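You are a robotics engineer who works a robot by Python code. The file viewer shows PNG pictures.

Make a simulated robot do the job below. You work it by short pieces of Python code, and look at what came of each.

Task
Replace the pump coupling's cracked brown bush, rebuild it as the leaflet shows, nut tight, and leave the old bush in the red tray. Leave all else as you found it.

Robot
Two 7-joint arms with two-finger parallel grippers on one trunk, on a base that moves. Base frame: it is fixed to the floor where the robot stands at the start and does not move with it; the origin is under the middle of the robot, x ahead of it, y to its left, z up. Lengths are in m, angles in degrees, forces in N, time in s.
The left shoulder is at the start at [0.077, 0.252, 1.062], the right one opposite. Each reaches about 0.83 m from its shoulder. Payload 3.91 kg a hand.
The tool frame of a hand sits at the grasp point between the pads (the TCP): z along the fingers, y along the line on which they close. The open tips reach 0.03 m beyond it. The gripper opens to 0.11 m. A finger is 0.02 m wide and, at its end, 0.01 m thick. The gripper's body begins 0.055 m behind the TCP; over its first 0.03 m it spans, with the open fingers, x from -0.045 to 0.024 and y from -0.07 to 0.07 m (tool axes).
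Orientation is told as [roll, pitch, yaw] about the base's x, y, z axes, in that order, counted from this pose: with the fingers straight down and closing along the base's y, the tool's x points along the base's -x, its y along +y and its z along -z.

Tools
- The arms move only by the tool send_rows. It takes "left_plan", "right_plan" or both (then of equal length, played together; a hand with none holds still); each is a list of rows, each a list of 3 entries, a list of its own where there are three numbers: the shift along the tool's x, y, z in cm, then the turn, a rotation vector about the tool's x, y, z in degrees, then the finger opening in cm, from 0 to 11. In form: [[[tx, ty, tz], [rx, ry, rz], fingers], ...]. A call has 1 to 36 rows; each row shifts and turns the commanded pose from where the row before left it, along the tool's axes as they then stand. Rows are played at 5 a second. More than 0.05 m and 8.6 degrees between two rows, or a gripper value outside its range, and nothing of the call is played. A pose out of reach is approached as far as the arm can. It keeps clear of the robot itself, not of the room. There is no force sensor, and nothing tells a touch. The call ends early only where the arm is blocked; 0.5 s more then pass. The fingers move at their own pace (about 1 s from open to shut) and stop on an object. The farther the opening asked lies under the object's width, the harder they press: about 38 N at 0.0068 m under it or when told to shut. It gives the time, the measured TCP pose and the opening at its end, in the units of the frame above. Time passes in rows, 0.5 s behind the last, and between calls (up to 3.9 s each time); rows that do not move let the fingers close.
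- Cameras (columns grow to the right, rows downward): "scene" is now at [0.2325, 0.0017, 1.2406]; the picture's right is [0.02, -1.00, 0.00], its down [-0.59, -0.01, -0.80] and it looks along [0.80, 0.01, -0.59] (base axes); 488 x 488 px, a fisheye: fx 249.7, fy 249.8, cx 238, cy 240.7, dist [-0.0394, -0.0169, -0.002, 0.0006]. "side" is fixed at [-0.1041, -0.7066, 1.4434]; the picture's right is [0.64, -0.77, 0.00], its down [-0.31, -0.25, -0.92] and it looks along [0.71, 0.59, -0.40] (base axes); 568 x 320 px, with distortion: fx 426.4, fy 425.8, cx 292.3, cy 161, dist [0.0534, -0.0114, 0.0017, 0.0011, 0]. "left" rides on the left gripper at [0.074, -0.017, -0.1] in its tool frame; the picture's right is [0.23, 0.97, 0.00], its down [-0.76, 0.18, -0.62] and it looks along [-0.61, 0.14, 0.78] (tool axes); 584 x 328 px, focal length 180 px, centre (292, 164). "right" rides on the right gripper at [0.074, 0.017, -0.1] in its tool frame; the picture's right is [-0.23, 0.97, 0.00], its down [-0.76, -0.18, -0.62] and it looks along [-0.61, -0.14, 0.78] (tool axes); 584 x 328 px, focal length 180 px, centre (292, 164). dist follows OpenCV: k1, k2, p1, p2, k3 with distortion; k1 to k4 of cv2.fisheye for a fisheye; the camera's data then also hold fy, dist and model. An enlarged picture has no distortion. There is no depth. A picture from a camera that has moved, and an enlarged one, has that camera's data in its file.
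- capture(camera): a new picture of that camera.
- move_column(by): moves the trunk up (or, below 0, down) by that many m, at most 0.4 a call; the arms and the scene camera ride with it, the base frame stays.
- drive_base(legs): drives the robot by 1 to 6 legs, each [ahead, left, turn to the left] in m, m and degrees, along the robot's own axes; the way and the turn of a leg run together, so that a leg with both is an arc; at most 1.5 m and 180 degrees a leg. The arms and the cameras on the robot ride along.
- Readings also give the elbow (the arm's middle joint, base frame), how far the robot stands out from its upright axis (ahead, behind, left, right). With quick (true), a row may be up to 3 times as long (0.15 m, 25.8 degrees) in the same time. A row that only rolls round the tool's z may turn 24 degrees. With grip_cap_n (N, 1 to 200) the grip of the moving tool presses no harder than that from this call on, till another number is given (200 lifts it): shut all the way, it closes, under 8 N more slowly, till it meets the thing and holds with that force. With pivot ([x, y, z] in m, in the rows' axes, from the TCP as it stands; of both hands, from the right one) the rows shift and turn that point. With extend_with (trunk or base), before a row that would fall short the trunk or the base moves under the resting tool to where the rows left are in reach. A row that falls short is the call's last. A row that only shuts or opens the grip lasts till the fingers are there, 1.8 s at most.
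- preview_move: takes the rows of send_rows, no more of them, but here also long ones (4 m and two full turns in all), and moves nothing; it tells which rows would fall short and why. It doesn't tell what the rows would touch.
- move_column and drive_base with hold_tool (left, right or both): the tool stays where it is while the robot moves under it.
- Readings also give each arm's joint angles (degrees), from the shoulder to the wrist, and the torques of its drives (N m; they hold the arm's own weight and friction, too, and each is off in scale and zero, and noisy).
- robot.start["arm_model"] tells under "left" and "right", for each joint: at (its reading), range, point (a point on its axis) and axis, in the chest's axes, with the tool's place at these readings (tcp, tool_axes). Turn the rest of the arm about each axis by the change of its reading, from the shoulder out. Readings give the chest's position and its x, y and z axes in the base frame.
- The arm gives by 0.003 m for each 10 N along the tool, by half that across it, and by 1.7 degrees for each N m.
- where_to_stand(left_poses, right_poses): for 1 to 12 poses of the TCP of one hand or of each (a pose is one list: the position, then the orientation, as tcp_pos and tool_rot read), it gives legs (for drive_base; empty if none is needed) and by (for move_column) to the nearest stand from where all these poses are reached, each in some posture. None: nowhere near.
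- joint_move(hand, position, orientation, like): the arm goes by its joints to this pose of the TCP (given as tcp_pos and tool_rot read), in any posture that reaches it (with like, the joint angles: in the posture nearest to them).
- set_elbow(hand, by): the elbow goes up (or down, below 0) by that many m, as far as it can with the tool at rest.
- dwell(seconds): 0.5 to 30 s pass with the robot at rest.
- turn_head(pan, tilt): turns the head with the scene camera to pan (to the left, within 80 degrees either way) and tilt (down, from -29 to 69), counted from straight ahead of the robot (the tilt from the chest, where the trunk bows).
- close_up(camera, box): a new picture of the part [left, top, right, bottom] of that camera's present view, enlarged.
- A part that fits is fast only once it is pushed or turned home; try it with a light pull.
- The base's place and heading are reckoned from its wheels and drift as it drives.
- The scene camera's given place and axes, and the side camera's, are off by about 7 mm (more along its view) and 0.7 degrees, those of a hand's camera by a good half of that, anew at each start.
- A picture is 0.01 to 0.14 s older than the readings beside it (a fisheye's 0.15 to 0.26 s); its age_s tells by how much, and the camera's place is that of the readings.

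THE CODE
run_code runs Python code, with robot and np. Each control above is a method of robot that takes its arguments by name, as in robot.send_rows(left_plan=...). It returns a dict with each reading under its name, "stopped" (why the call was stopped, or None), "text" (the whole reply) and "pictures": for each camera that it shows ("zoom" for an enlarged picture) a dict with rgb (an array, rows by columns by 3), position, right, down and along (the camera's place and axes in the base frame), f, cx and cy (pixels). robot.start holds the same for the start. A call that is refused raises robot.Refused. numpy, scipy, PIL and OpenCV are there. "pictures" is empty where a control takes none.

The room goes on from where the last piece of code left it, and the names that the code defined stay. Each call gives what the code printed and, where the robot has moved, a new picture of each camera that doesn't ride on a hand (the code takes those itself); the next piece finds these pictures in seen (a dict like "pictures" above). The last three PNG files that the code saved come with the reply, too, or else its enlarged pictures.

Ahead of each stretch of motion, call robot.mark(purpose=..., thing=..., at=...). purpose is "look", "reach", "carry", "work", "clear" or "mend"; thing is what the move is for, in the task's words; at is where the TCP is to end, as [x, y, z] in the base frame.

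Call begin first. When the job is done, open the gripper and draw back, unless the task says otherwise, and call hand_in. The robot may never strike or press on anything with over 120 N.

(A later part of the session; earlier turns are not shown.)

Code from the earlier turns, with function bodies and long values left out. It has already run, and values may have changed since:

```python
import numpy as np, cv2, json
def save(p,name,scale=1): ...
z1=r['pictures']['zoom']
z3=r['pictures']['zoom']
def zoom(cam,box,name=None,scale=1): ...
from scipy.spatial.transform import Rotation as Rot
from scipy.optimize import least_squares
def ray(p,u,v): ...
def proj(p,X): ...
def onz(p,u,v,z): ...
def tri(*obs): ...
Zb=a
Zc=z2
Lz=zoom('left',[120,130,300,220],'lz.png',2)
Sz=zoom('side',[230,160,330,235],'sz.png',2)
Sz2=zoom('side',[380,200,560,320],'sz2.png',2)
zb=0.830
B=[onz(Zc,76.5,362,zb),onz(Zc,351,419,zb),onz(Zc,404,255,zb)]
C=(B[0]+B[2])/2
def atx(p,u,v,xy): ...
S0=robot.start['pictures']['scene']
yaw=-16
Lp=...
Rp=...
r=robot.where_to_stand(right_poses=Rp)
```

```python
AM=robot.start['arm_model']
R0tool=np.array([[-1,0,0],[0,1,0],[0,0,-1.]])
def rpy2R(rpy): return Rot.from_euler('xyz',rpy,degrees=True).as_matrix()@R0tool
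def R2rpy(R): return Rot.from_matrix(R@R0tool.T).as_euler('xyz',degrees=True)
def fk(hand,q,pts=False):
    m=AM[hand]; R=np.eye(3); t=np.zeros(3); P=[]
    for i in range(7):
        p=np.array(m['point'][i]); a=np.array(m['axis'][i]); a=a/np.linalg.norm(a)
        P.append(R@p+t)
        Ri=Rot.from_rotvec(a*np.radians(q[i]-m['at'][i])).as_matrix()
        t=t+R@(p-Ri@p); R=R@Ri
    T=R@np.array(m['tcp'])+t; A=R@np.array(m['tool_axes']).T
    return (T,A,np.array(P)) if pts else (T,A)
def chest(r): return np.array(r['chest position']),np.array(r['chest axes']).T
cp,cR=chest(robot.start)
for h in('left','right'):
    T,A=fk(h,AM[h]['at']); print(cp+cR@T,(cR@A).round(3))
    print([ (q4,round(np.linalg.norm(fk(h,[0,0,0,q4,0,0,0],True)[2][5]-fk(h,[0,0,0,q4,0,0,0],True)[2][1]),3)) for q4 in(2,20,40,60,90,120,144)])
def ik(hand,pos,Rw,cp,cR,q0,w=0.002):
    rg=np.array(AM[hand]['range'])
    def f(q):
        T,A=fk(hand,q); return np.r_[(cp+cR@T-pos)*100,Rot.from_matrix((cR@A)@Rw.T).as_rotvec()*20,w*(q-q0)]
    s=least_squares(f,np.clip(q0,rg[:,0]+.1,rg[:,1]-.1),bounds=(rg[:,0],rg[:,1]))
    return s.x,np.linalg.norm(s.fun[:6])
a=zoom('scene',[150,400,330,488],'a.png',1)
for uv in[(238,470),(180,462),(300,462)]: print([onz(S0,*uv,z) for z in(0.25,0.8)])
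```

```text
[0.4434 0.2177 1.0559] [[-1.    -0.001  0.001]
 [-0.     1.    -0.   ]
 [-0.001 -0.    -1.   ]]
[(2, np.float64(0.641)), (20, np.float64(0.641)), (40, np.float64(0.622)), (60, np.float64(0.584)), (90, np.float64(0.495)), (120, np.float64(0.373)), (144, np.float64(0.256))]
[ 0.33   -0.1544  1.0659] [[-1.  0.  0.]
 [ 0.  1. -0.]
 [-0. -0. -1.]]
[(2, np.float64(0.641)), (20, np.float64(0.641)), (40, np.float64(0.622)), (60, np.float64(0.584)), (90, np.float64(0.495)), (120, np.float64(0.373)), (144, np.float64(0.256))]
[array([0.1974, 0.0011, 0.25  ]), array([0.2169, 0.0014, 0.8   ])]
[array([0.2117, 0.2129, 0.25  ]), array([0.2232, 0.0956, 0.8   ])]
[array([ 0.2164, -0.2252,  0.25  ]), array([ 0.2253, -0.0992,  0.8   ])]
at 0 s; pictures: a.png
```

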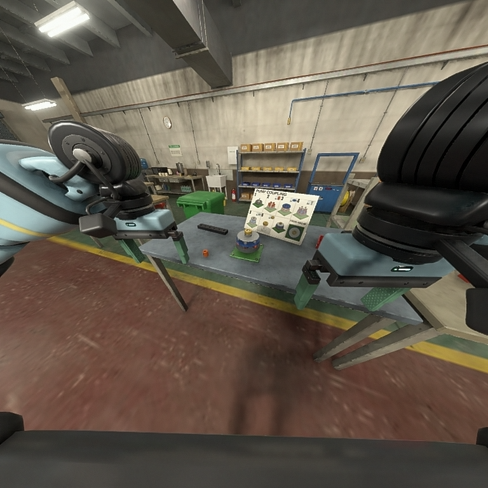

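```python
th=np.radians(-16); U=np.array([np.cos(th),np.sin(th),0]); V=np.array([-np.sin(th),np.cos(th),0])
Rz=lambda a: Rot.from_euler('z',a,degrees=True).as_matrix()
for u0,v0,dz in [(0.28,0.2,0.06),(0.28,0.2,0.12),(0.28,0.2,0.18),(0.31,0.2,0.12),(0.25,0.2,0.12)]:
    base=u0*U+v0*V; cpp=base+Rz(-16)@(cp+[0,0,dz]); cRR=Rz(-16)@cR
    print(u0,v0,dz,base)
    for h,PP in(('left',Lp),('right',Rp)):
        for P in PP:
            q,e=ik(h,np.array(P[:3]),rpy2R(P[3:]),cpp,cRR,np.array(AM[h]['at']))
            print('  ',h,P[:3],q.round(0),round(e,3),(cpp+cRR@fk(h,q,True)[2][3]).round(2))
```

```text
0.28 0.2 0.06 [0.3243 0.1151 0.    ]
   left [1.0167, 0.3456, 0.87] [ 110.   51.  -81.   72.  -97.   87. -160.] 0.001 [0.75 0.5  1.08]
   left [1.0167, 0.3456, 0.95] [ 117.   51.  -78.   73.  -95.   96. -159.] 0.001 [0.75 0.51 1.11]
   left [0.937, 0.1555, 0.87] [ 110.   36.  -82.   86. -100.   90. -130.] 0.001 [0.78 0.42 1.07]
   left [0.7, 0.22, 0.84] [  98.   55.  -85.  140. -110.   91.  -96.] 0.001 [0.73 0.53 1.04]
   left [0.785, -0.024, 0.92] [114.  12. -83.  94. -97.  96. -99.] 0.001 [0.79 0.28 1.08]
   left [0.74, -0.06, 1.0] [123.   4. -79.  92. -89. 101. -92.] 0.001 [0.79 0.24 1.13]
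   left [0.695, 0.0, 1.0] [122.  12. -77. 111. -86. 102. -81.] 0.001 [0.8  0.28 1.12]
   right [0.74, -0.011, 0.96] [117.  15. -79. 106. -93. 100. -90.] 0.001 [ 0.63 -0.29  1.1 ]
   right [0.74, -0.011, 1.03] [123.  14. -74. 103. -86. 106. -90.] 0.001 [ 0.63 -0.29  1.13]
   right [0.78, -0.52, 0.86] [ 116.   51.  -92.   59.  -90.   81. -172.] 0.263 [ 0.48 -0.44  1.09]
   right [0.65, -0.25, 0.84] [  99.   60.  -81.  125. -106.   88. -116.] 0.001 [ 0.42 -0.46  1.05]
   right [0.695, 0, 0.89] [ 109.   16.  -85.  114. -101.   96.  -83.] 0.001 [ 0.62 -0.3   1.05]
0.28 0.2 0.12 [0.3243 0.1151 0.    ]
   left [1.0167, 0.3456, 0.87] [ 105.   49.  -83.   68.  -98.   81. -161.] 0.001 [0.75 0.5  1.11]
   left [1.0167, 0.3456, 0.95] [ 112.   51.  -80.   72.  -97.   90. -159.] 0.001 [0.75 0.51 1.15]
   left [0.937, 0.1555, 0.87] [ 105.   35.  -85.   83. -103.   84. -131.] 0.001 [0.78 0.42 1.1 ]
   left [0.7, 0.22, 0.84] [  91.   54.  -90.  135. -120.   85.  -98.] 0.001 [0.72 0.53 1.07]
   left [0.785, -0.024, 0.92] [ 109.   12.  -86.   92. -103.   92. -100.] 0.001 [0.79 0.28 1.11]
   left [0.74, -0.06, 1.0] [117.   5. -82.  94. -95.  97. -92.] 0.001 [0.79 0.24 1.15]
   left [0.695, 0.0, 1.0] [114.  13. -81. 112. -94.  99. -81.] 0.001 [0.79 0.29 1.14]
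   right [0.74, -0.011, 0.96] [111.  15. -84. 105. -99.  96. -91.] 0.001 [ 0.62 -0.29  1.12]
   right [0.74, -0.011, 1.03] [118.  15. -78. 105. -92. 101. -90.] 0.001 [ 0.63 -0.29  1.16]
   right [0.78, -0.52, 0.86] [ 110.   49.  -94.   56.  -90.   74. -172.] 0.64 [ 0.49 -0.44  1.13]
   right [0.65, -0.25, 0.84] [  95.   58.  -86.  120. -113.   81. -116.] 0.001 [ 0.43 -0.45  1.09]
   right [0.695, 0, 0.89] [ 104.   16.  -90.  112. -108.   92.  -85.] 0.001 [ 0.61 -0.3   1.08]
0.28 0.2 0.18 [0.3243 0.1151 0.    ]
   left [1.0167, 0.3456, 0.87] [ 100.   46.  -84.   62.  -99.   74. -163.] 0.002 [0.75 0.48 1.15]
   left [1.0167, 0.3456, 0.95] [ 107.   50.  -82.   70.  -98.   83. -160.] 0.001 [0.75 0.5  1.18]
   left [0.937, 0.1555, 0.87] [ 101.   32.  -87.   78. -106.   78. -133.] 0.001 [0.77 0.41 1.13]
   left [0.7, 0.22, 0.84] [  86.   52.  -94.  128. -128.   79. -100.] 0.002 [0.71 0.52 1.1 ]
   left [0.785, -0.024, 0.92] [ 104.   11.  -89.   89. -108.   87. -102.] 0.001 [0.78 0.28 1.14]
   left [0.74, -0.06, 1.0] [ 111.    5.  -86.   93. -101.   94.  -93.] 0.001 [0.78 0.25 1.18]
   left [0.695, 0.0, 1.0] [ 108.   13.  -85.  112. -103.   96.  -83.] 0.001 [0.79 0.29 1.16]
   right [0.74, -0.011, 0.96] [ 106.   16.  -89.  103. -105.   91.  -92.] 0.001 [ 0.62 -0.29  1.15]
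   right [0.74, -0.011, 1.03] [112.  15. -83. 106. -98.  97. -91.] 0.001 [ 0.62 -0.29  1.19]
   right [0.78, -0.52, 0.86] [ 105.   46.  -96.   51.  -90.   67. -172.] 1.263 [ 0.5  -0.42  1.16]
   right [0.65, -0.25, 0.84] [  91.   55.  -91.  114. -118.   74. -117.] 0.001 [ 0.43 -0.44  1.13]
   right [0.695, 0, 0.89] [  99.   16.  -95.  107. -115.   87.  -87.] 0.001 [ 0.6  -0.29  1.11]
0.31 0.2 0.12 [0.3531 0.1068 0.    ]
   left [1.0167, 0.3456, 0.87] [ 104.   54.  -82.   78.  -99.   80. -157.] 0.001 [0.76 0.51 1.12]
   left [1.0167, 0.3456, 0.95] [ 110.   57.  -79.   82.  -97.   90. -155.] 0.001 [0.76 0.52 1.15]
   left [0.937, 0.1555, 0.87] [ 104.   38.  -85.   92. -104.   84. -127.] 0.001 [0.8  0.43 1.1 ]
   left [0.7, 0.22, 0.84] [  89.   55.  -91.  140. -124.   86.  -94.] 0.002 [0.74 0.52 1.07]
   left [0.785, -0.024, 0.92] [ 108.   13.  -86.   99. -104.   93.  -95.] 0.001 [0.82 0.28 1.1 ]
   left [0.74, -0.06, 1.0] [116.   5. -82. 100. -95.  98. -86.] 0.001 [0.82 0.24 1.15]
   left [0.695, 0.0, 1.0] [114.  12. -81. 117. -94. 100. -76.] 0.001 [0.82 0.28 1.14]
   right [0.74, -0.011, 0.96] [111.  16. -84. 111. -99.  97. -86.] 0.001 [ 0.65 -0.3   1.12]
   right [0.74, -0.011, 1.03] [117.  15. -78. 111. -91. 102. -84.] 0.0 [ 0.66 -0.3   1.16]
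   right [0.78, -0.52, 0.86] [ 102.   55.  -81.   64.  -97.   79. -170.] 0.002 [ 0.48 -0.46  1.11]
   right [0.65, -0.25, 0.84] [  93.   61.  -87.  126. -115.   81. -113.] 0.001 [ 0.44 -0.47  1.09]
   right [0.695, 0, 0.89] [ 103.   16.  -91.  117. -109.   93.  -80.] 0.001 [ 0.64 -0.3   1.07]
0.25 0.2 0.12 [0.2954 0.1233 0.    ]
   left [1.0167, 0.3456, 0.87] [ 106.   43.  -83.   57.  -98.   81. -166.] 0.002 [0.74 0.47 1.11]
   left [1.0167, 0.3456, 0.95] [ 113.   45.  -81.   62.  -97.   89. -164.] 0.002 [0.74 0.48 1.15]
   left [0.937, 0.1555, 0.87] [ 106.   31.  -85.   74. -102.   83. -137.] 0.001 [0.76 0.4  1.1 ]
   left [0.7, 0.22, 0.84] [  93.   52.  -89.  129. -118.   85. -102.] 0.001 [0.7  0.53 1.07]
   left [0.785, -0.024, 0.92] [ 110.   10.  -86.   85. -102.   91. -105.] 0.001 [0.76 0.28 1.11]
   left [0.74, -0.06, 1.0] [117.   4. -83.  87. -95.  97. -97.] 0.001 [0.76 0.25 1.16]
   left [0.695, 0.0, 1.0] [115.  13. -81. 107. -95.  99. -87.] 0.001 [0.77 0.3  1.14]
   right [0.74, -0.011, 0.96] [112.  15. -84.  99. -99.  95. -96.] 0.001 [ 0.6  -0.28  1.13]
   right [0.74, -0.011, 1.03] [118.  14. -79.  99. -92. 101. -96.] 0.001 [ 0.6  -0.28  1.17]
   right [0.78, -0.52, 0.86] [ 111.   44.  -96.   49.  -90.   73. -172.] 1.846 [ 0.48 -0.41  1.13]
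   right [0.65, -0.25, 0.84] [  96.   55.  -86.  114. -111.   81. -120.] 0.001 [ 0.41 -0.44  1.09]
   right [0.695, 0, 0.89] [ 105.   16.  -89.  106. -107.   91.  -90.] 0.001 [ 0.58 -0.29  1.09]
at 0 s; pictures: none, as the robot has not moved
```

```python
robot.mark(purpose='reach',thing='pump coupling (stand at the bench)',at=[0.58,-0.13,1.17])
r=robot.move_column(by=0.10); print(r['text'])
cp1,cR1=chest(r)
sh=cp1+cR1@np.array([0.02,0.252,0]); print('shoulder',sh)
u0=0.265+(0.077-sh[0]); u0=min(u0,0.30); print(u0)
tgt=u0*U+0.19*V-np.array([r['robot x, y, heading'][0],r['robot x, y, heading'][1],0])
leg=Rz(8)@tgt/0.9967
r=robot.drive_base(legs=[[float(leg[0]),float(leg[1]),-16.0]]); print(r['text'])
last=r
```

```text
time: 1.9
left_tcp_pos: [0.4453, 0.2174, 1.1546]
left_tool_rot: [0.1, 0.1, 0.0]
left_gripper_width: 0.1099
left_joint angles: [121.6, 43.5, -66.5, 106.9, -75.5, 115.3, -112.2]
left_joint torques: [17.47, -0.32, 7.15, -0.21, -0.01, 0.02, 0.16]
left_elbow: [0.3145, 0.4599, 1.2075]
right_tcp_pos: [0.3328, -0.1537, 1.163]
right_tool_rot: [0.0, 0.1, -0.1]
right_gripper_width: 0.1102
right_joint angles: [121.0, 36.1, -57.7, 125.0, -62.6, 115.4, -83.1]
right_joint torques: [14.08, -0.32, 7.32, -0.67, 0.31, 0.25, 0.26]
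right_elbow: [0.3408, -0.4278, 1.2102]
trunk travel left (down, up): [-0.425, 0.089]
robot x, y, heading: [0.0034, 0.0014, -0.1]
stands out: [0.494, 0.281, 0.537, 0.503]
chest position: [0.0397, -0.0005, 1.1692]
chest axes: [[0.9112, 0.0, -0.412], [0.0, 1.0, 0.0], [0.412, 0.0, 0.9112]]
head pan, tilt: [1.0, 36.5]
shoulder [0.0579 0.2515 1.161 ]
0.284076
time: 4.5
left_tcp_pos: [0.8122, 0.1868, 1.1559]
left_tool_rot: [0.0, 0.1, -16.2]
left_gripper_width: 0.1099
left_joint angles: [121.7, 43.4, -66.5, 106.8, -75.5, 115.4, -112.2]
left_joint torques: [17.21, 0.07, 7.01, -0.32, -0.02, -0.08, 0.1]
left_elbow: [0.7525, 0.4571, 1.2039]
right_tcp_pos: [0.599, -0.1375, 1.1651]
right_tool_rot: [-0.1, 0.1, -16.5]
right_gripper_width: 0.1102
right_joint angles: [121.1, 36.0, -57.7, 125.0, -62.5, 115.4, -83.1]
right_joint torques: [13.88, 0.12, 6.9, -0.93, 0.21, 0.24, 0.2]
right_elbow: [0.5271, -0.4026, 1.2126]
trunk travel left (down, up): [-0.423, 0.091]
robot x, y, heading: [0.3244, 0.1039, -16.4]
stands out: [0.494, 0.28, 0.537, 0.503]
chest position: [0.3612, 0.0922, 1.1699]
chest axes: [[0.8746, -0.2556, -0.4121], [0.2804, 0.9599, -0.0002], [0.3956, -0.1153, 0.9111]]
head pan, tilt: [1.0, 36.5]
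at 4 s; pictures: scene, side
```

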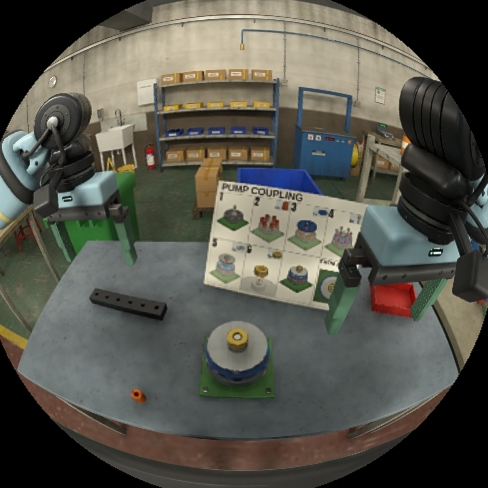

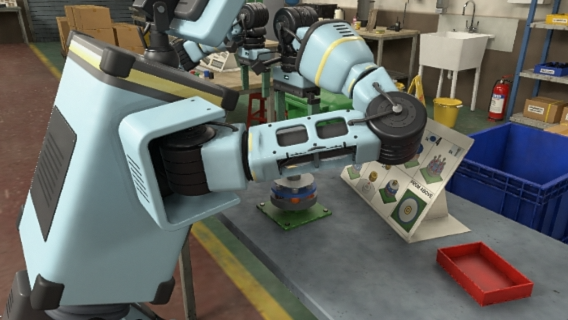

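```python
S1=seen['scene']; print({k:v for k,v in S1.items() if k!='rgb'})
A1=zoom('scene',[192,315,284,405],'a.png',2)
A2=zoom('side',[245,160,345,240],'b.png',2)
A3=zoom('scene',[84,265,174,340],'c.png',2)
for p in (A1,A2,A3): print({k:v for k,v in p.items() if k!='rgb'})
```

```text
{'position': array([0.5131, 0.0495, 1.3474]), 'right': array([-0.2631, -0.9648,  0.0002]), 'down': array([-0.5742,  0.1564, -0.8037]), 'along': array([ 0.7753, -0.2116, -0.5951]), 'f': 249.7, 'cx': 238.0, 'cy': 240.7, 'fy': 249.8, 'dist': array([-0.0394, -0.0169, -0.002 ,  0.0006]), 'model': 'fisheye', 'age_s': 0.205}
{'position': array([0.5131, 0.0495, 1.3474]), 'right': array([-0.2631, -0.9648,  0.0002]), 'down': array([-0.5742,  0.1564, -0.8037]), 'along': array([ 0.7753, -0.2116, -0.5951]), 'f': 970.9, 'cx': 243.8, 'cy': -299.0, 'age_s': 0.205}
{'position': array([-0.1041, -0.7066,  1.4434]), 'right': array([ 0.6376, -0.7704,  0.    ]), 'down': array([-0.3062, -0.2534, -0.9176]), 'along': array([ 0.7069,  0.5851, -0.3975]), 'f': 1701.3, 'cx': 273.3, 'cy': 4.0, 'age_s': 0.122}
{'position': array([0.5131, 0.0495, 1.3474]), 'right': array([-0.2631, -0.9648,  0.0002]), 'down': array([-0.5742,  0.1564, -0.8037]), 'along': array([ 0.7753, -0.2116, -0.5951]), 'f': 924.7, 'cx': 731.6, 'cy': -38.1, 'age_s': 0.205}
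at 4 s; pictures: a.png, b.png, c.png
```

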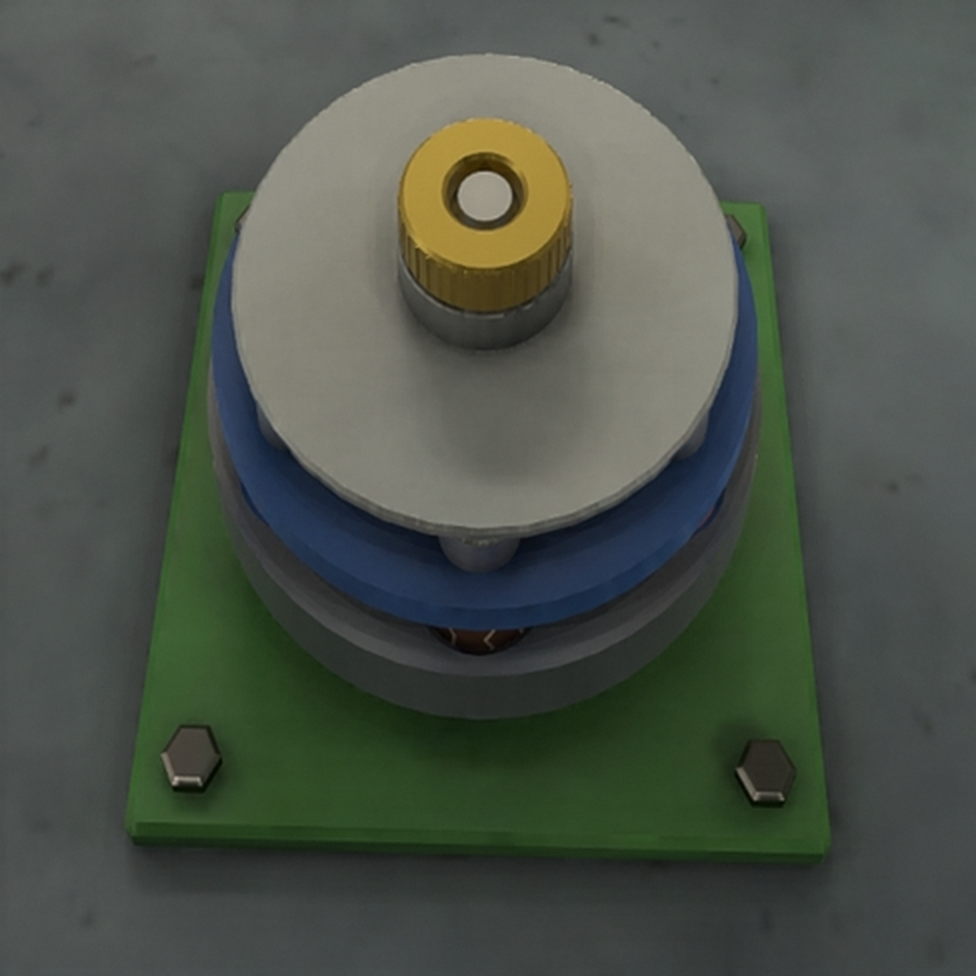

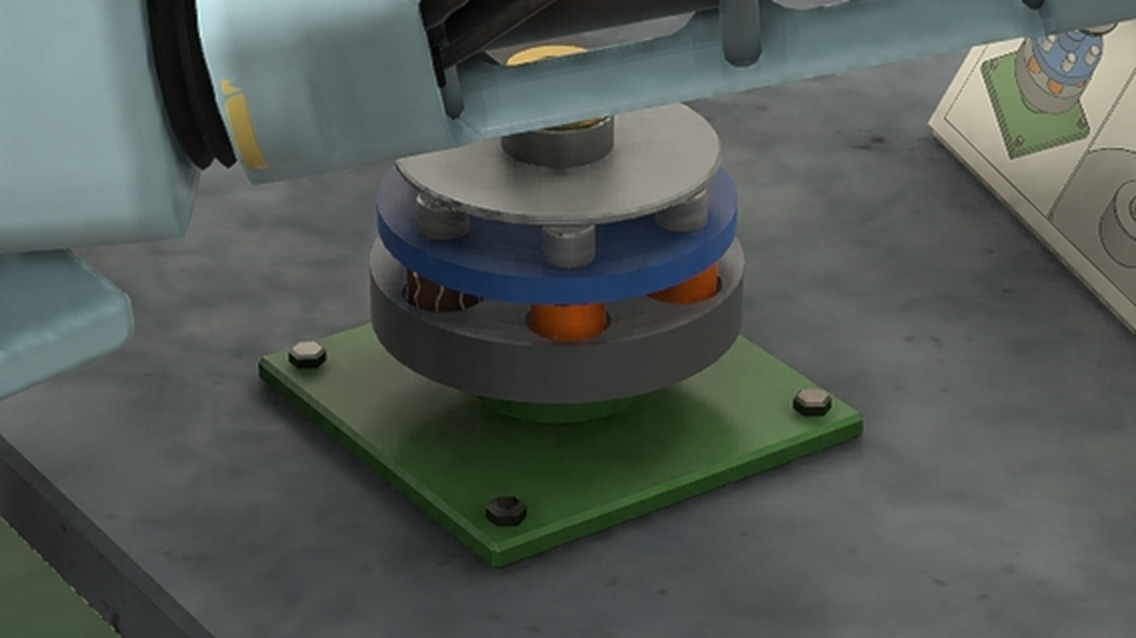

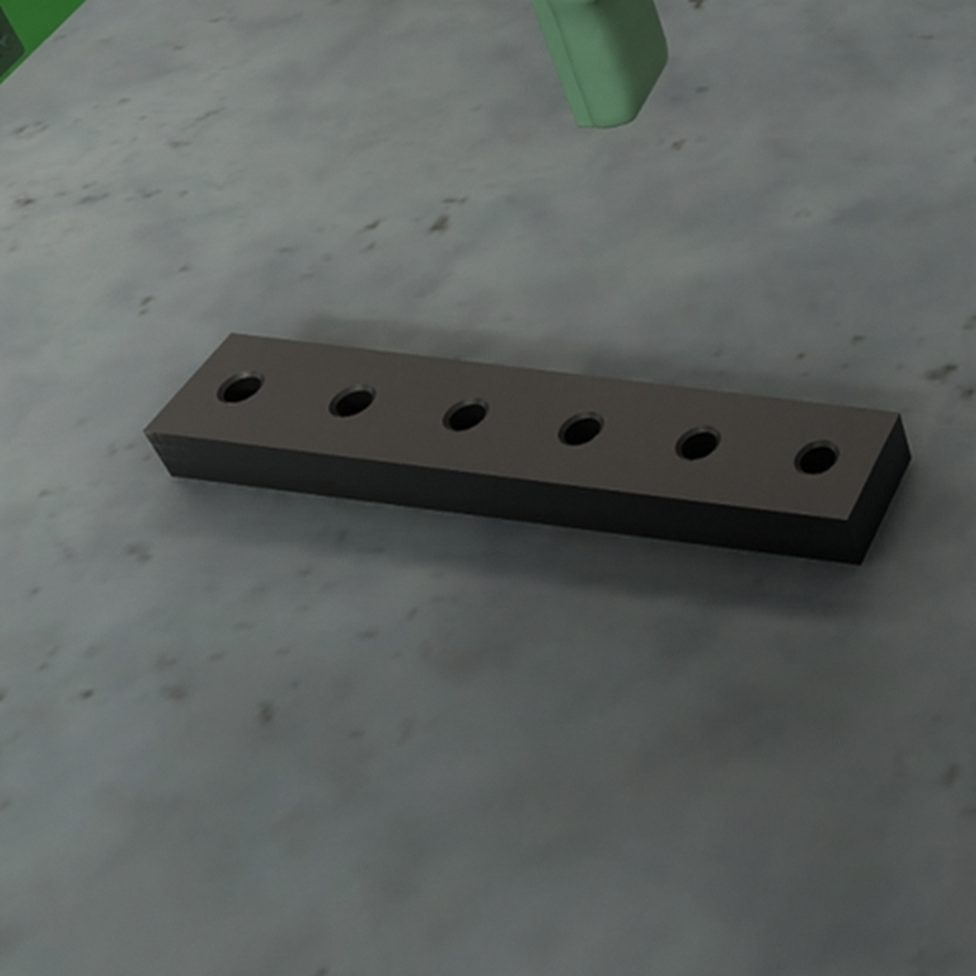

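```python
L1=robot.capture(camera='left')['pictures']['left']; save(L1,'l.png',2)
R1=robot.capture(camera='right')['pictures']['right']; save(R1,'r.png',2)
A4=zoom('scene',[110,370,170,420],'c.png',2)
```

```text
at 4 s; pictures: l.png, r.png, c.png
```

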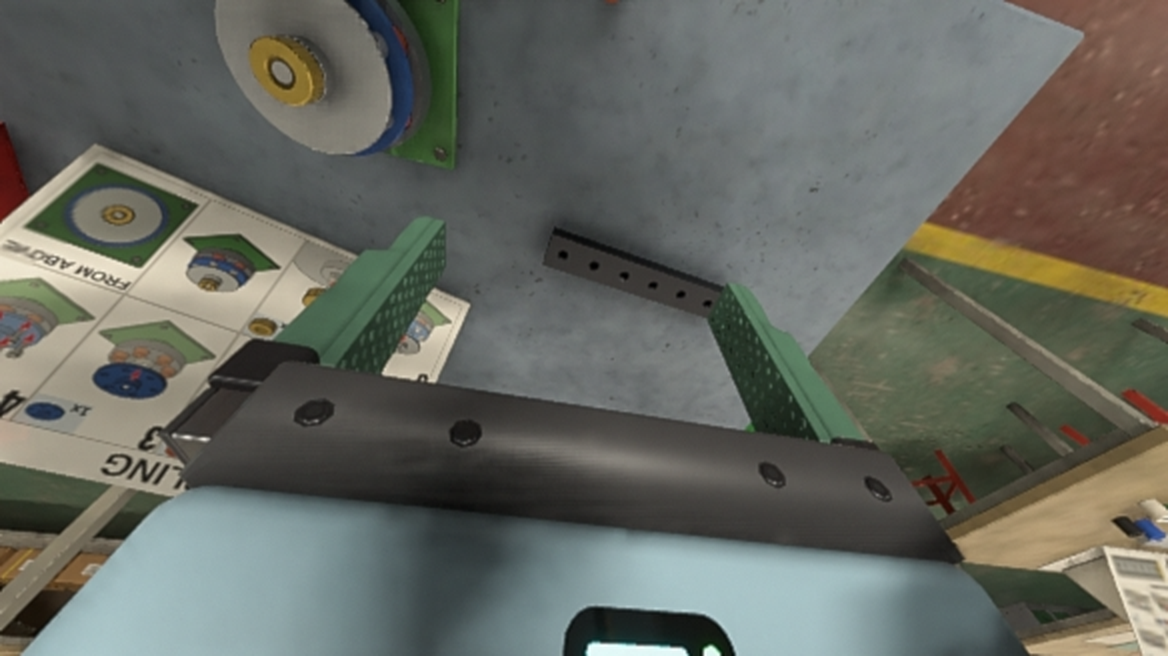

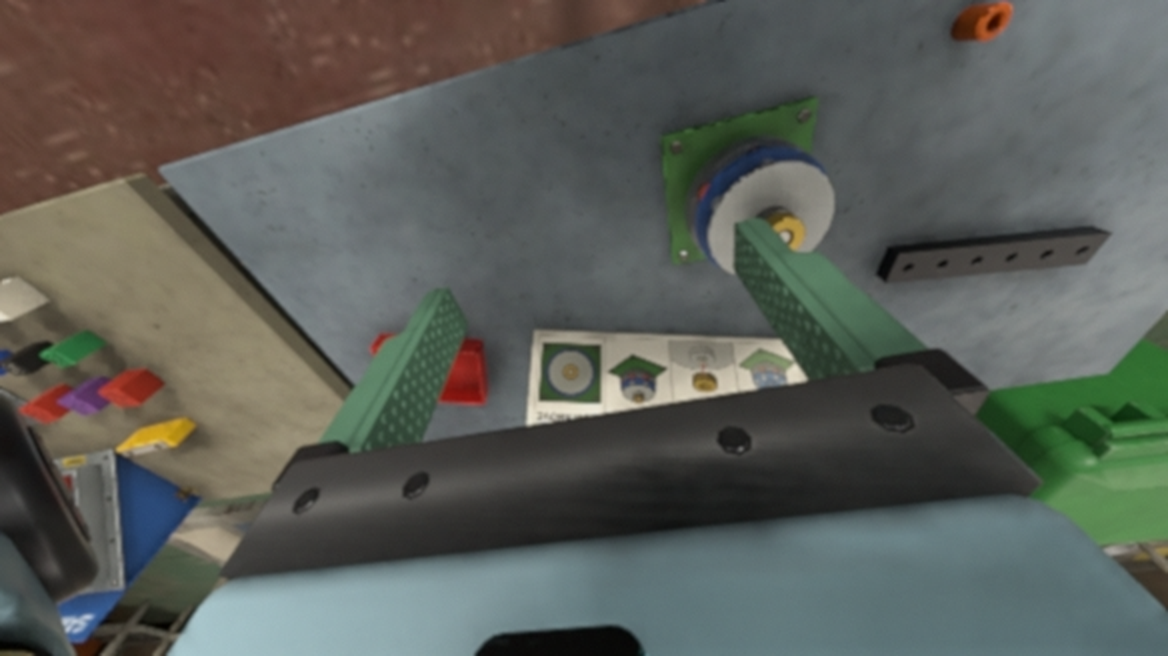

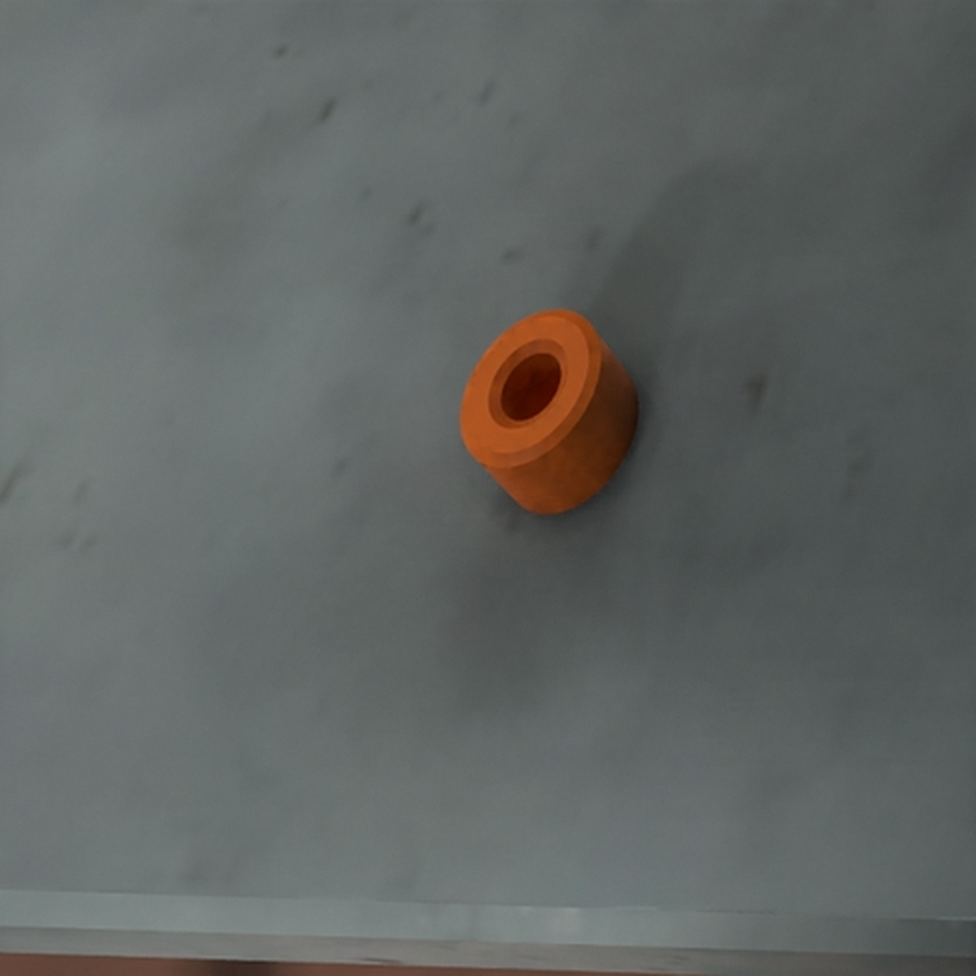

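```python
Lc=zoom('left',[100,0,250,90],'a.png',2)
Lr=zoom('left',[262,100,372,165],'b.png',2)
Rc=zoom('right',[300,42,450,140],'c.png',2)
```

```text
at 4 s; pictures: a.png, b.png, c.png
```

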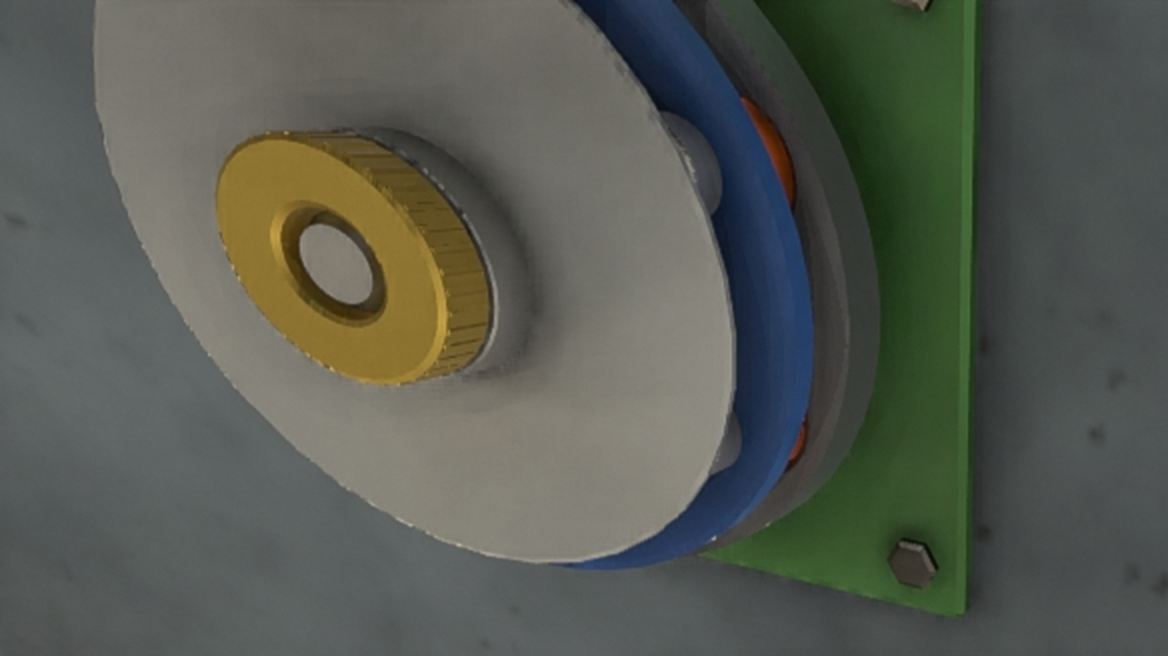

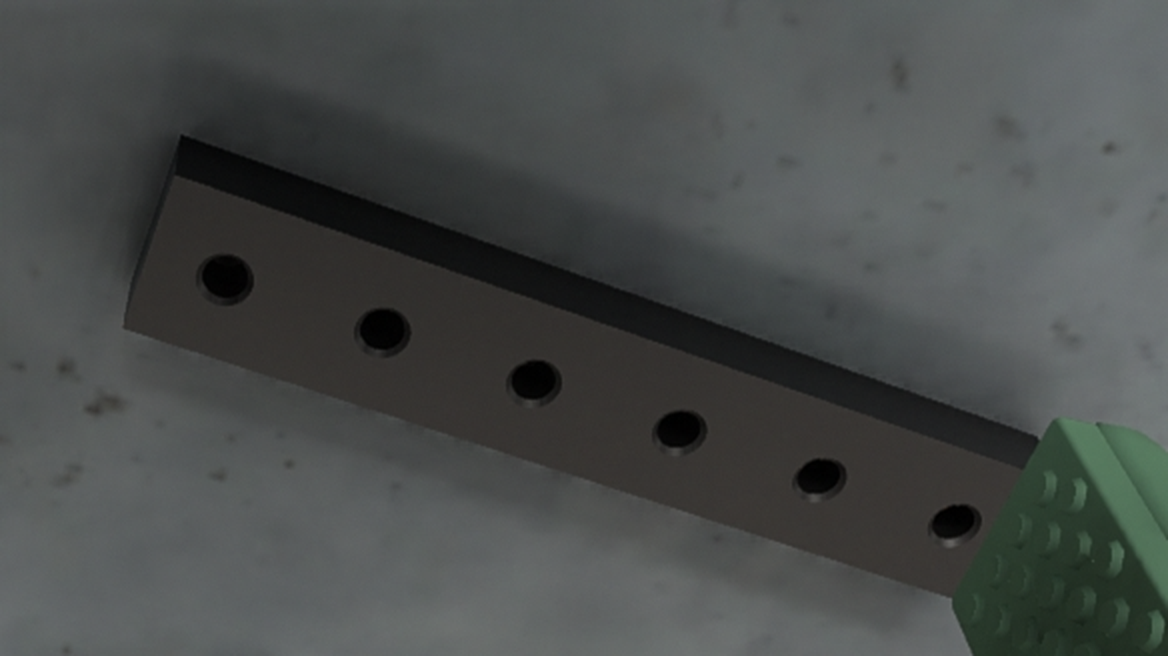

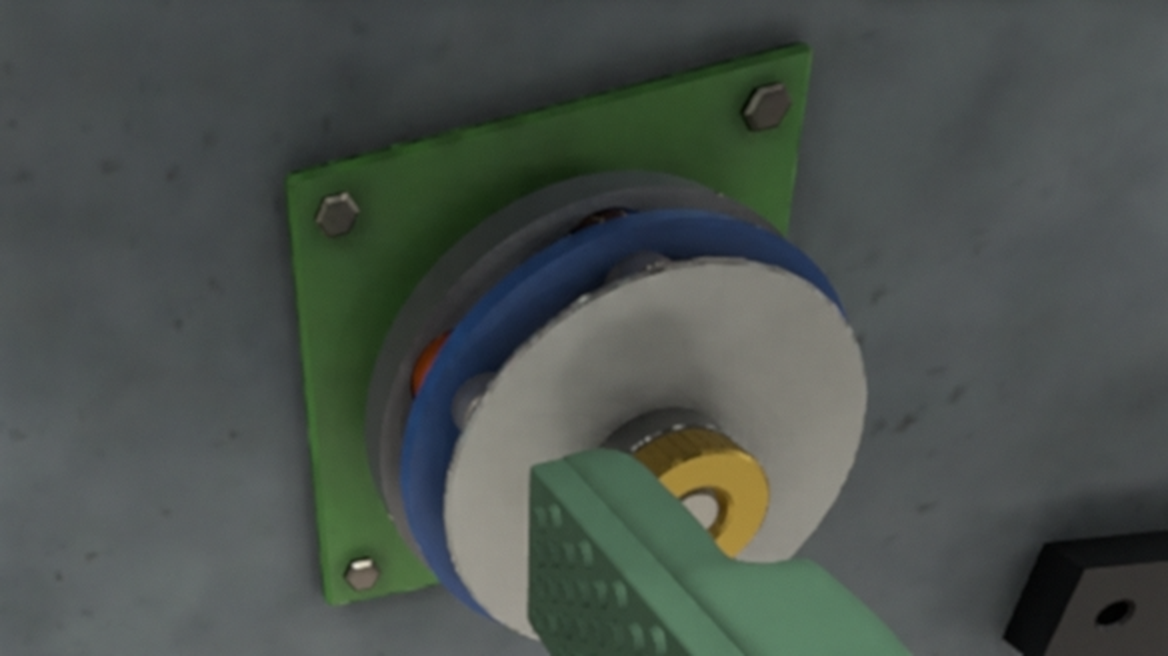

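```python
Rr=zoom('right',[432,95,562,160],'a.png',2)
Rb=zoom('right',[445,0,542,54],'b.png',2)
T1=zoom('scene',[350,265,435,335],'c.png',2)
```

```text
at 4 s; pictures: a.png, b.png, c.png
```

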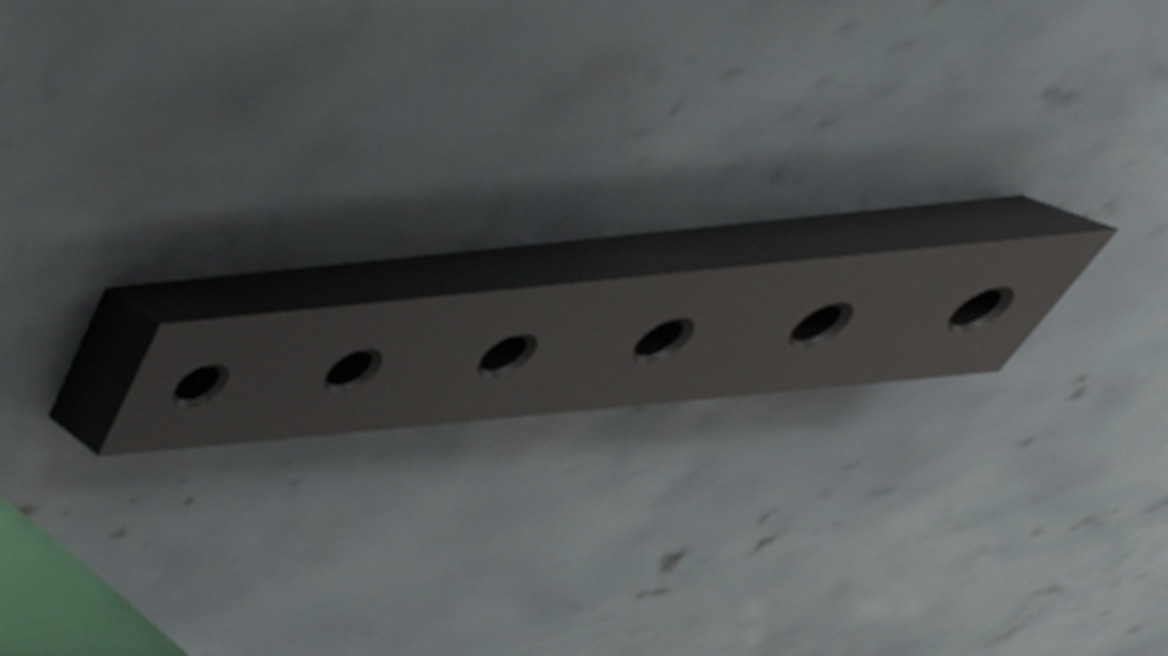

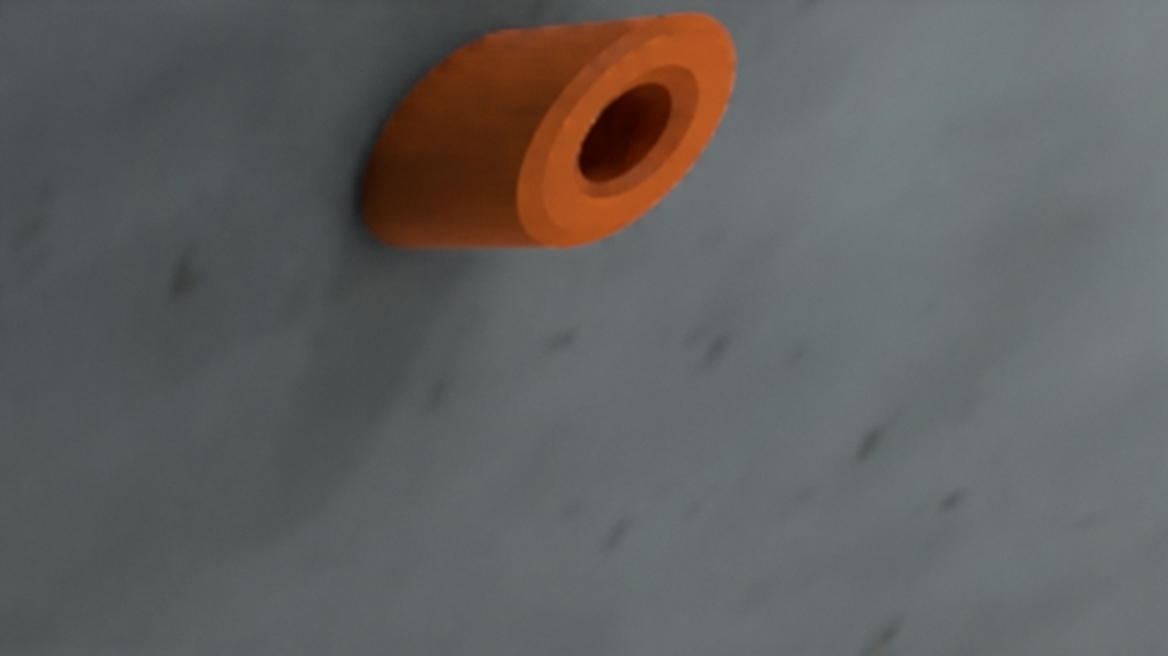

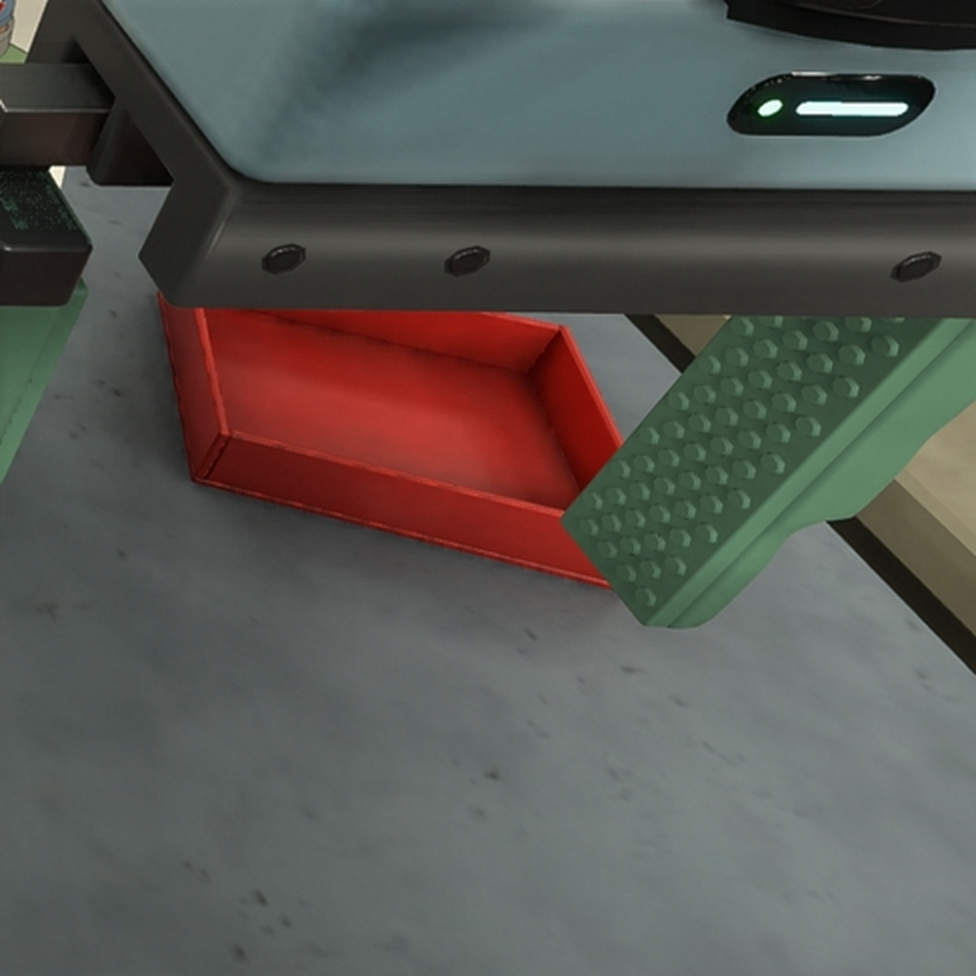

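```python
OBS=[] # (cam, posekey, picture-meta, landmark, u, v, sigma_px)
def meta(p): return {k:v for k,v in p.items() if k!='rgb'}
def add(cam,key,p,d,s=2,sig=0.8):
    for n,(u,v) in d.items(): OBS.append((cam,key,meta(p),n,(u+.5)/s-.5 if s!=1 else u,(v+.5)/s-.5 if s!=1 else v,sig))
add('scene','s1',A1,dict(FL=(190,753),FR=(766,767),ST=(485,196)))
add('side','side',A2,dict(FL=(307,349),FR=(506,505),BR=(812,397)))
add('scene','s1',A3,dict(H1=(241,387),H2=(352,400),H3=(465,414),H4=(580,428),H5=(698,443),H6=(817,457),tFL=(144,431),tBL=(232,333),tBR=(900,413),tFR=(848,520),bFL=(173,476),bFR=(862,564),bBR=(911,457)))
add('scene','s1',A4,dict(NB=(528,382)))
add('left','l1',Lc,dict(ST=(335,264),BL=(910,565)))
add('left','l1',Lr,dict(H6=(224,279),H5=(382,332),H4=(533,383),H3=(679,432),H2=(819,479),H1=(954,525),tFR=(176,175),tBR=(124,328),bFR=(182,135)))
add('right','r1',Rc,dict(FR=(337,216),FL=(768,108),BR=(362,576)))
add('right','r1',Rr,dict(H6=(201,385),H5=(353,369),H4=(508,354),H3=(663,339),H2=(821,324),H1=(981,308),tFR=(161,323),tBR=(99,456),tFL=(1116,229),tBL=(1000,371),bFR=(107,288),bBR=(50,416),bFL=(1023,195)))
add('right','r1',Rb,dict(NB=(632,130)),sig=1.5)
add('scene','s0',Zc,dict(FL=(76.5,362),FR=(351,419),BR=(404,255),ST=(255.5,92.5)),s=1,sig=1)
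add('scene','s0',Zb,dict(H1=(259,194),H2=(352,217),H3=(450,239),H4=(550,263),H5=(653,287),H6=(759,311),NB=(349,763),tFL=(175,209),tBL=(259,160),tBR=(848,294),tFR=(779,352),bFL=(190,268),bFR=(783,415),bBR=(852,356)))
add('left','l0',Lz,dict(FL=(567,326),FR=(165,181),NB=(962,425)))
OLD={'s0','l0','side'}
LM=dict(FL=[.696,.07,.83],FR=[.66,-.056,.83],BR=[.783,-.092,.83],BL=[.819,.034,.83],ST=[.74,-.011,.95],NB=[.699,.219,.845])
for i in range(6): LM['H%d'%(i+1)]=[1.0167-.016*i,.3456-.038*i,.838]
for n,xy in dict(FL=[1.004,.371],FR=[.91,.146],BR=[.9475,.128],BL=[1.04,.354]).items():
    LM['t'+n]=xy+[.838]
    if n!='BL': LM['b'+n]=xy+[.815]
CAL={c:np.zeros(6) for c in('scene','side','left','right')}
def camR(p):
    M=np.array([p['right'],p['down'],p['along']],float).T; u,s,vt=np.linalg.svd(M); return u@vt
def corr(p,d,e=None,od=None):
    R=camR(p); t=np.array(p['position'],float)
    t=t+R@d[:3]; R=R@Rot.from_rotvec(d[3:]).as_matrix()
    if e is not None: t=t+e[:3]; R=Rot.from_rotvec(e[3:]).as_matrix()@R
    if od is not None:
        Q=Rot.from_rotvec([0,0,od[2]]).as_matrix(); c=np.array([.32,.1,0]); t=Q@(t-c)+c+[od[0],od[1],0]; R=Q@R
    q=dict(p); q.update(position=t,right=R[:,0],down=R[:,1],along=R[:,2]); return q
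PN={}
def BA(verbose=True,sp=0.0004,sr=0.07):
    global OD
    names=list(LM); keys=sorted({o[1] for o in OBS}); cams=list(CAL)
    x0=np.r_[np.ravel([LM[n] for n in names]),np.ravel([CAL[c] for c in cams]),np.ravel([PN.get(k,np.zeros(6)) for k in keys]),np.zeros(3)]
    nL=3*len(names)
    groups={}
    for o in OBS: groups.setdefault((o[0],o[1],o[2]['f'],o[2]['cx'],o[2]['cy']),[]).append(o)
    def un(x):
        return dict(zip(names,x[:nL].reshape(-1,3))),dict(zip(cams,x[nL:nL+24].reshape(-1,6))),dict(zip(keys,x[nL+24:-3].reshape(-1,6))),x[-3:]
    def f(x,det=False):
        L,Cc,P,od=un(x); res=[]; D=[]
        for g,os in groups.items():
            q=corr(os[0][2],Cc[g[0]],P[g[1]],od if g[1] in OLD else None)
            e=proj(q,[L[o[3]] for o in os])-np.array([[o[4],o[5]] for o in os])
            res.append((e/np.array([[o[6]] for o in os])).ravel()); D+=[(o[1],o[3],ee.round(1)) for o,ee in zip(os,e)]
        if det: return D
        for c in cams:
            k=1 if c in('scene','side') else .55
            res.append(Cc[c]/(k*np.r_[.004,.004,.007,[np.radians(.45)]*3]))
        for k in keys: res.append(P[k]/np.r_[[sp]*3,[np.radians(sr)]*3])
        res.append(od/[.01,.01,.01])
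        # level, square, evenly spaced
        res.append(np.array([L[n][2]-L['FL'][2] for n in('FR','BR','BL')]+[L[n][2]-L['H1'][2] for n in names if n[0] in'Ht' and n!='H1']+[L[n][2]-L['bFR'][2] for n in('bFL','bBR')])/1e-4)
        res.append(np.ravel([L['H%d'%i]-2*L['H%d'%(i+1)]+L['H%d'%(i+2)] for i in range(1,5)])/1e-4)
        res.append((L['FL']+L['BR']-L['FR']-L['BL'])[:2]/1e-4); res.append(((L['FL']+L['BR'])/2-L['ST'])[:2]/2e-4)
        res.append(np.array([np.linalg.norm(L['FL']-L['FR'])-np.linalg.norm(L['FR']-L['BR']),np.linalg.norm(L['FL']-L['BR'])-np.linalg.norm(L['FR']-L['BL'])])/1e-4)
        for n in('FL','FR','BR'): res.append((L['t'+n]-L['b'+n])[:2]/2e-4)
        for ex in EXTRA: res.append(np.ravel(ex(L,Cc,P)))
        return np.concatenate(res)
    s=least_squares(f,x0,x_scale=1e-3,loss='soft_l1',f_scale=2.5)
    L,Cc,P,OD=un(s.x); LM.update(L); CAL.update(Cc); PN.update(P)
    cov=np.linalg.pinv(s.jac.T@s.jac); sd=un(np.sqrt(np.diag(cov)))
    if verbose:
        print('cost',s.cost,'n',len(s.fun),'od',OD)
        for n in names:
            if n[0] not in 'tb' or n=='bFR': print(n,L[n],(sd[0][n]*1e3).round(1))
        for c in cams: print(c,(Cc[c][:3]*1e3).round(1),np.degrees(Cc[c][3:]).round(2),'sd',(sd[1][c][:3]*1e3).round(1),np.degrees(sd[1][c][3:]).round(2))
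        print([d for d in f(s.x,True) if np.abs(d[2]).max()>1.5])
EXTRA=[]
BA()
print(np.linalg.norm(LM['FL']-LM['FR']),np.linalg.norm(LM['H1']-LM['H6'])/5)
```

```text
cost 19.175152209450662 n 239 od [-0.0007  0.0011 -0.0054]
FL [0.7001 0.0686 0.835 ] [2.2 1.8 3.7]
FR [ 0.6624 -0.0585  0.8351] [2.1 1.7 3.7]
BR [ 0.7895 -0.0961  0.835 ] [2.4 1.8 3.7]
BL [0.8272 0.031  0.835 ] [2.6 1.8 3.7]
ST [ 0.7448 -0.0138  0.9565] [2.3 1.7 3.1]
NB [0.7003 0.2182 0.8524] [2.3 2.3 3.6]
H1 [1.0307 0.3481 0.8445] [3.7 3.1 3.7]
H2 [1.014  0.3094 0.8445] [3.5 2.9 3.7]
H3 [0.9973 0.2707 0.8445] [3.4 2.7 3.7]
H4 [0.9807 0.232  0.8445] [3.3 2.5 3.7]
H5 [0.964  0.1933 0.8445] [3.2 2.3 3.7]
H6 [0.9473 0.1546 0.8445] [3.1 2.2 3.7]
bFR [0.9193 0.145  0.8211] [2.9 2.2 3.9]
scene [ 0.5  1.  -7.4] [ 0.77  0.02 -0.1 ] sd [1.8 1.9 2.6] [0.13 0.17 0.14]
side [ 0.4 -1.6  4.1] [ 0.43  0.16 -0.08] sd [3.6 3.6 5.6] [0.2  0.2  0.24]
left [0.9 0.1 0.4] [-0.16  0.03 -0.24] sd [1.9 1.7 2.7] [0.17 0.18 0.16]
right [-1.   0.1  2. ] [0.25 0.02 0.4 ] sd [1.7 1.7 2.6] [0.16 0.14 0.16]
[]
0.13254730767820805 0.04213616828623822
at 4 s; pictures: none, as the robot has not moved
```

```python
CMD={}; GR={'left':11.0,'right':11.0}; LOG=[]
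def meas(h,r=None):
    r=r or last; return np.array(r[h+'_tcp_pos'],float),rpy2R(r[h+'_tool_rot'])
def sync(h):
    CMD[h]=meas(h)
for h in('left','right'): sync(h)
YAW={'left':-16.2,'right':-16.5}
def torow(p0,R0,p1,R1,g):
    return [[float(x) for x in R0.T@(p1-p0)*100],[float(x) for x in Rot.from_matrix(R0.T@R1).as_rotvec(degrees=True)],float(g)]
def path(h,wps,step=0.04,astep=8.3,n=None,ease=True):
    """wps: list of (pos,yaw,grip_cm[,step]); polyline, rows spread by need"""
    p,R=CMD[h]; y=YAW[h]; g=GR[h]; poses=[]
    tilt=Rot.from_matrix(R@rpy2R([0,0,y]).T).as_rotvec()
    for k,w in enumerate(wps):
        P=np.array(w[0],float); Y=y if w[1] is None else w[1]; G=g if w[2] is None else w[2]; st=w[3] if len(w)>3 else step
        m=max(1,int(np.ceil(np.linalg.norm(P-p)/st-1e-6)),int(np.ceil(abs(Y-y)/astep-1e-6)))
        for i in range(1,m+1):
            s=i/m; poses.append((p+(P-p)*s,Rot.from_rotvec(tilt*(1-s)).as_matrix()@rpy2R([0,0,y+(Y-y)*s]),g+(G-g)*s,y+(Y-y)*s))
        p,y,g,tilt=P,Y,G,np.zeros(3)
    return poses
def rows_of(h,poses):
    p,R=CMD[h]; out=[]
    for P,Rn,g,y in poses: out.append(torow(p,R,P,Rn,g)); p,R=P,Rn
    return out
def show(r,hs):
    print('t',r['time'],'stopped:',r['stopped'])
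    for h in hs:
        print(' ',h,np.array(r[h+'_tcp_pos']),r[h+'_tool_rot'],'w',r[h+'_gripper_width'],'err mm',((np.array(r[h+'_tcp_pos'])-CMD[h][0])*1e3).round(1))
        print('    q',r[h+'_joint angles'],'tau',r[h+'_joint torques'],'chest',r['chest position'])
def play(left=None,right=None,preview=False,**kw):
    global last
    P={h:list(v) for h,v in(('left',left),('right',right)) if v}
    n=max(len(v) for v in P.values())
    for h in P: P[h]+=[P[h][-1]]*(n-len(P[h]))
    args={h+'_plan':rows_of(h,P[h]) for h in P}
    if preview:
        r=robot.preview_move(**args); print(n,'rows:',r['text']); return r
    r=robot.send_rows(**args,**kw); last=r
    for h in P:
        CMD[h]=(P[h][-1][0],P[h][-1][1]); GR[h]=P[h][-1][2]; YAW[h]=P[h][-1][3]
    LOG.append({k:v for k,v in r.items() if k!='pictures'}|{'cmd':{h:CMD[h] for h in CMD}})
    show(r,P)
    extra=[l for l in r['text'].split('\n') if not any(l.startswith(k) for k in('time','left_','right_','trunk','robot x','stands','chest','head'))]
    if extra: print('  TEXT',extra)
    return r
Cxy=LM['ST'][:2].copy()
w1=([0.718,-0.036,1.10],-98,8.0); w2=([Cxy[0]-0.004,Cxy[1]-0.003,1.05],-180,6.5); w3=([Cxy[0],Cxy[1],1.012],-258,5.6)
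play(right=path('right',[w1,w2,w3]),preview=True)
cpn,cRn=chest(last)
q=np.array(last['right_joint angles'])
for w in (([0.718,-0.036,1.10],-50,0),w1,w2,w3):
    q,e=ik('right',np.array(w[0]),rpy2R([0,0,w[1]]),cpn,cRn,q); print(q.round(0),e)
```

```text
30 rows: every row is in reach
[119.  16. -73. 103. -81. 107. -57.] 0.0004991195125324743
[121.  16. -75. 103. -80. 104. -10.] 0.0006820167835781899
[119.  13. -82.  99. -84.  98.  70.] 0.001168346879497774
[118.  13. -87.  99. -86.  93. 148.] 0.0011844882966537537
at 4 s; pictures: scene, side
```

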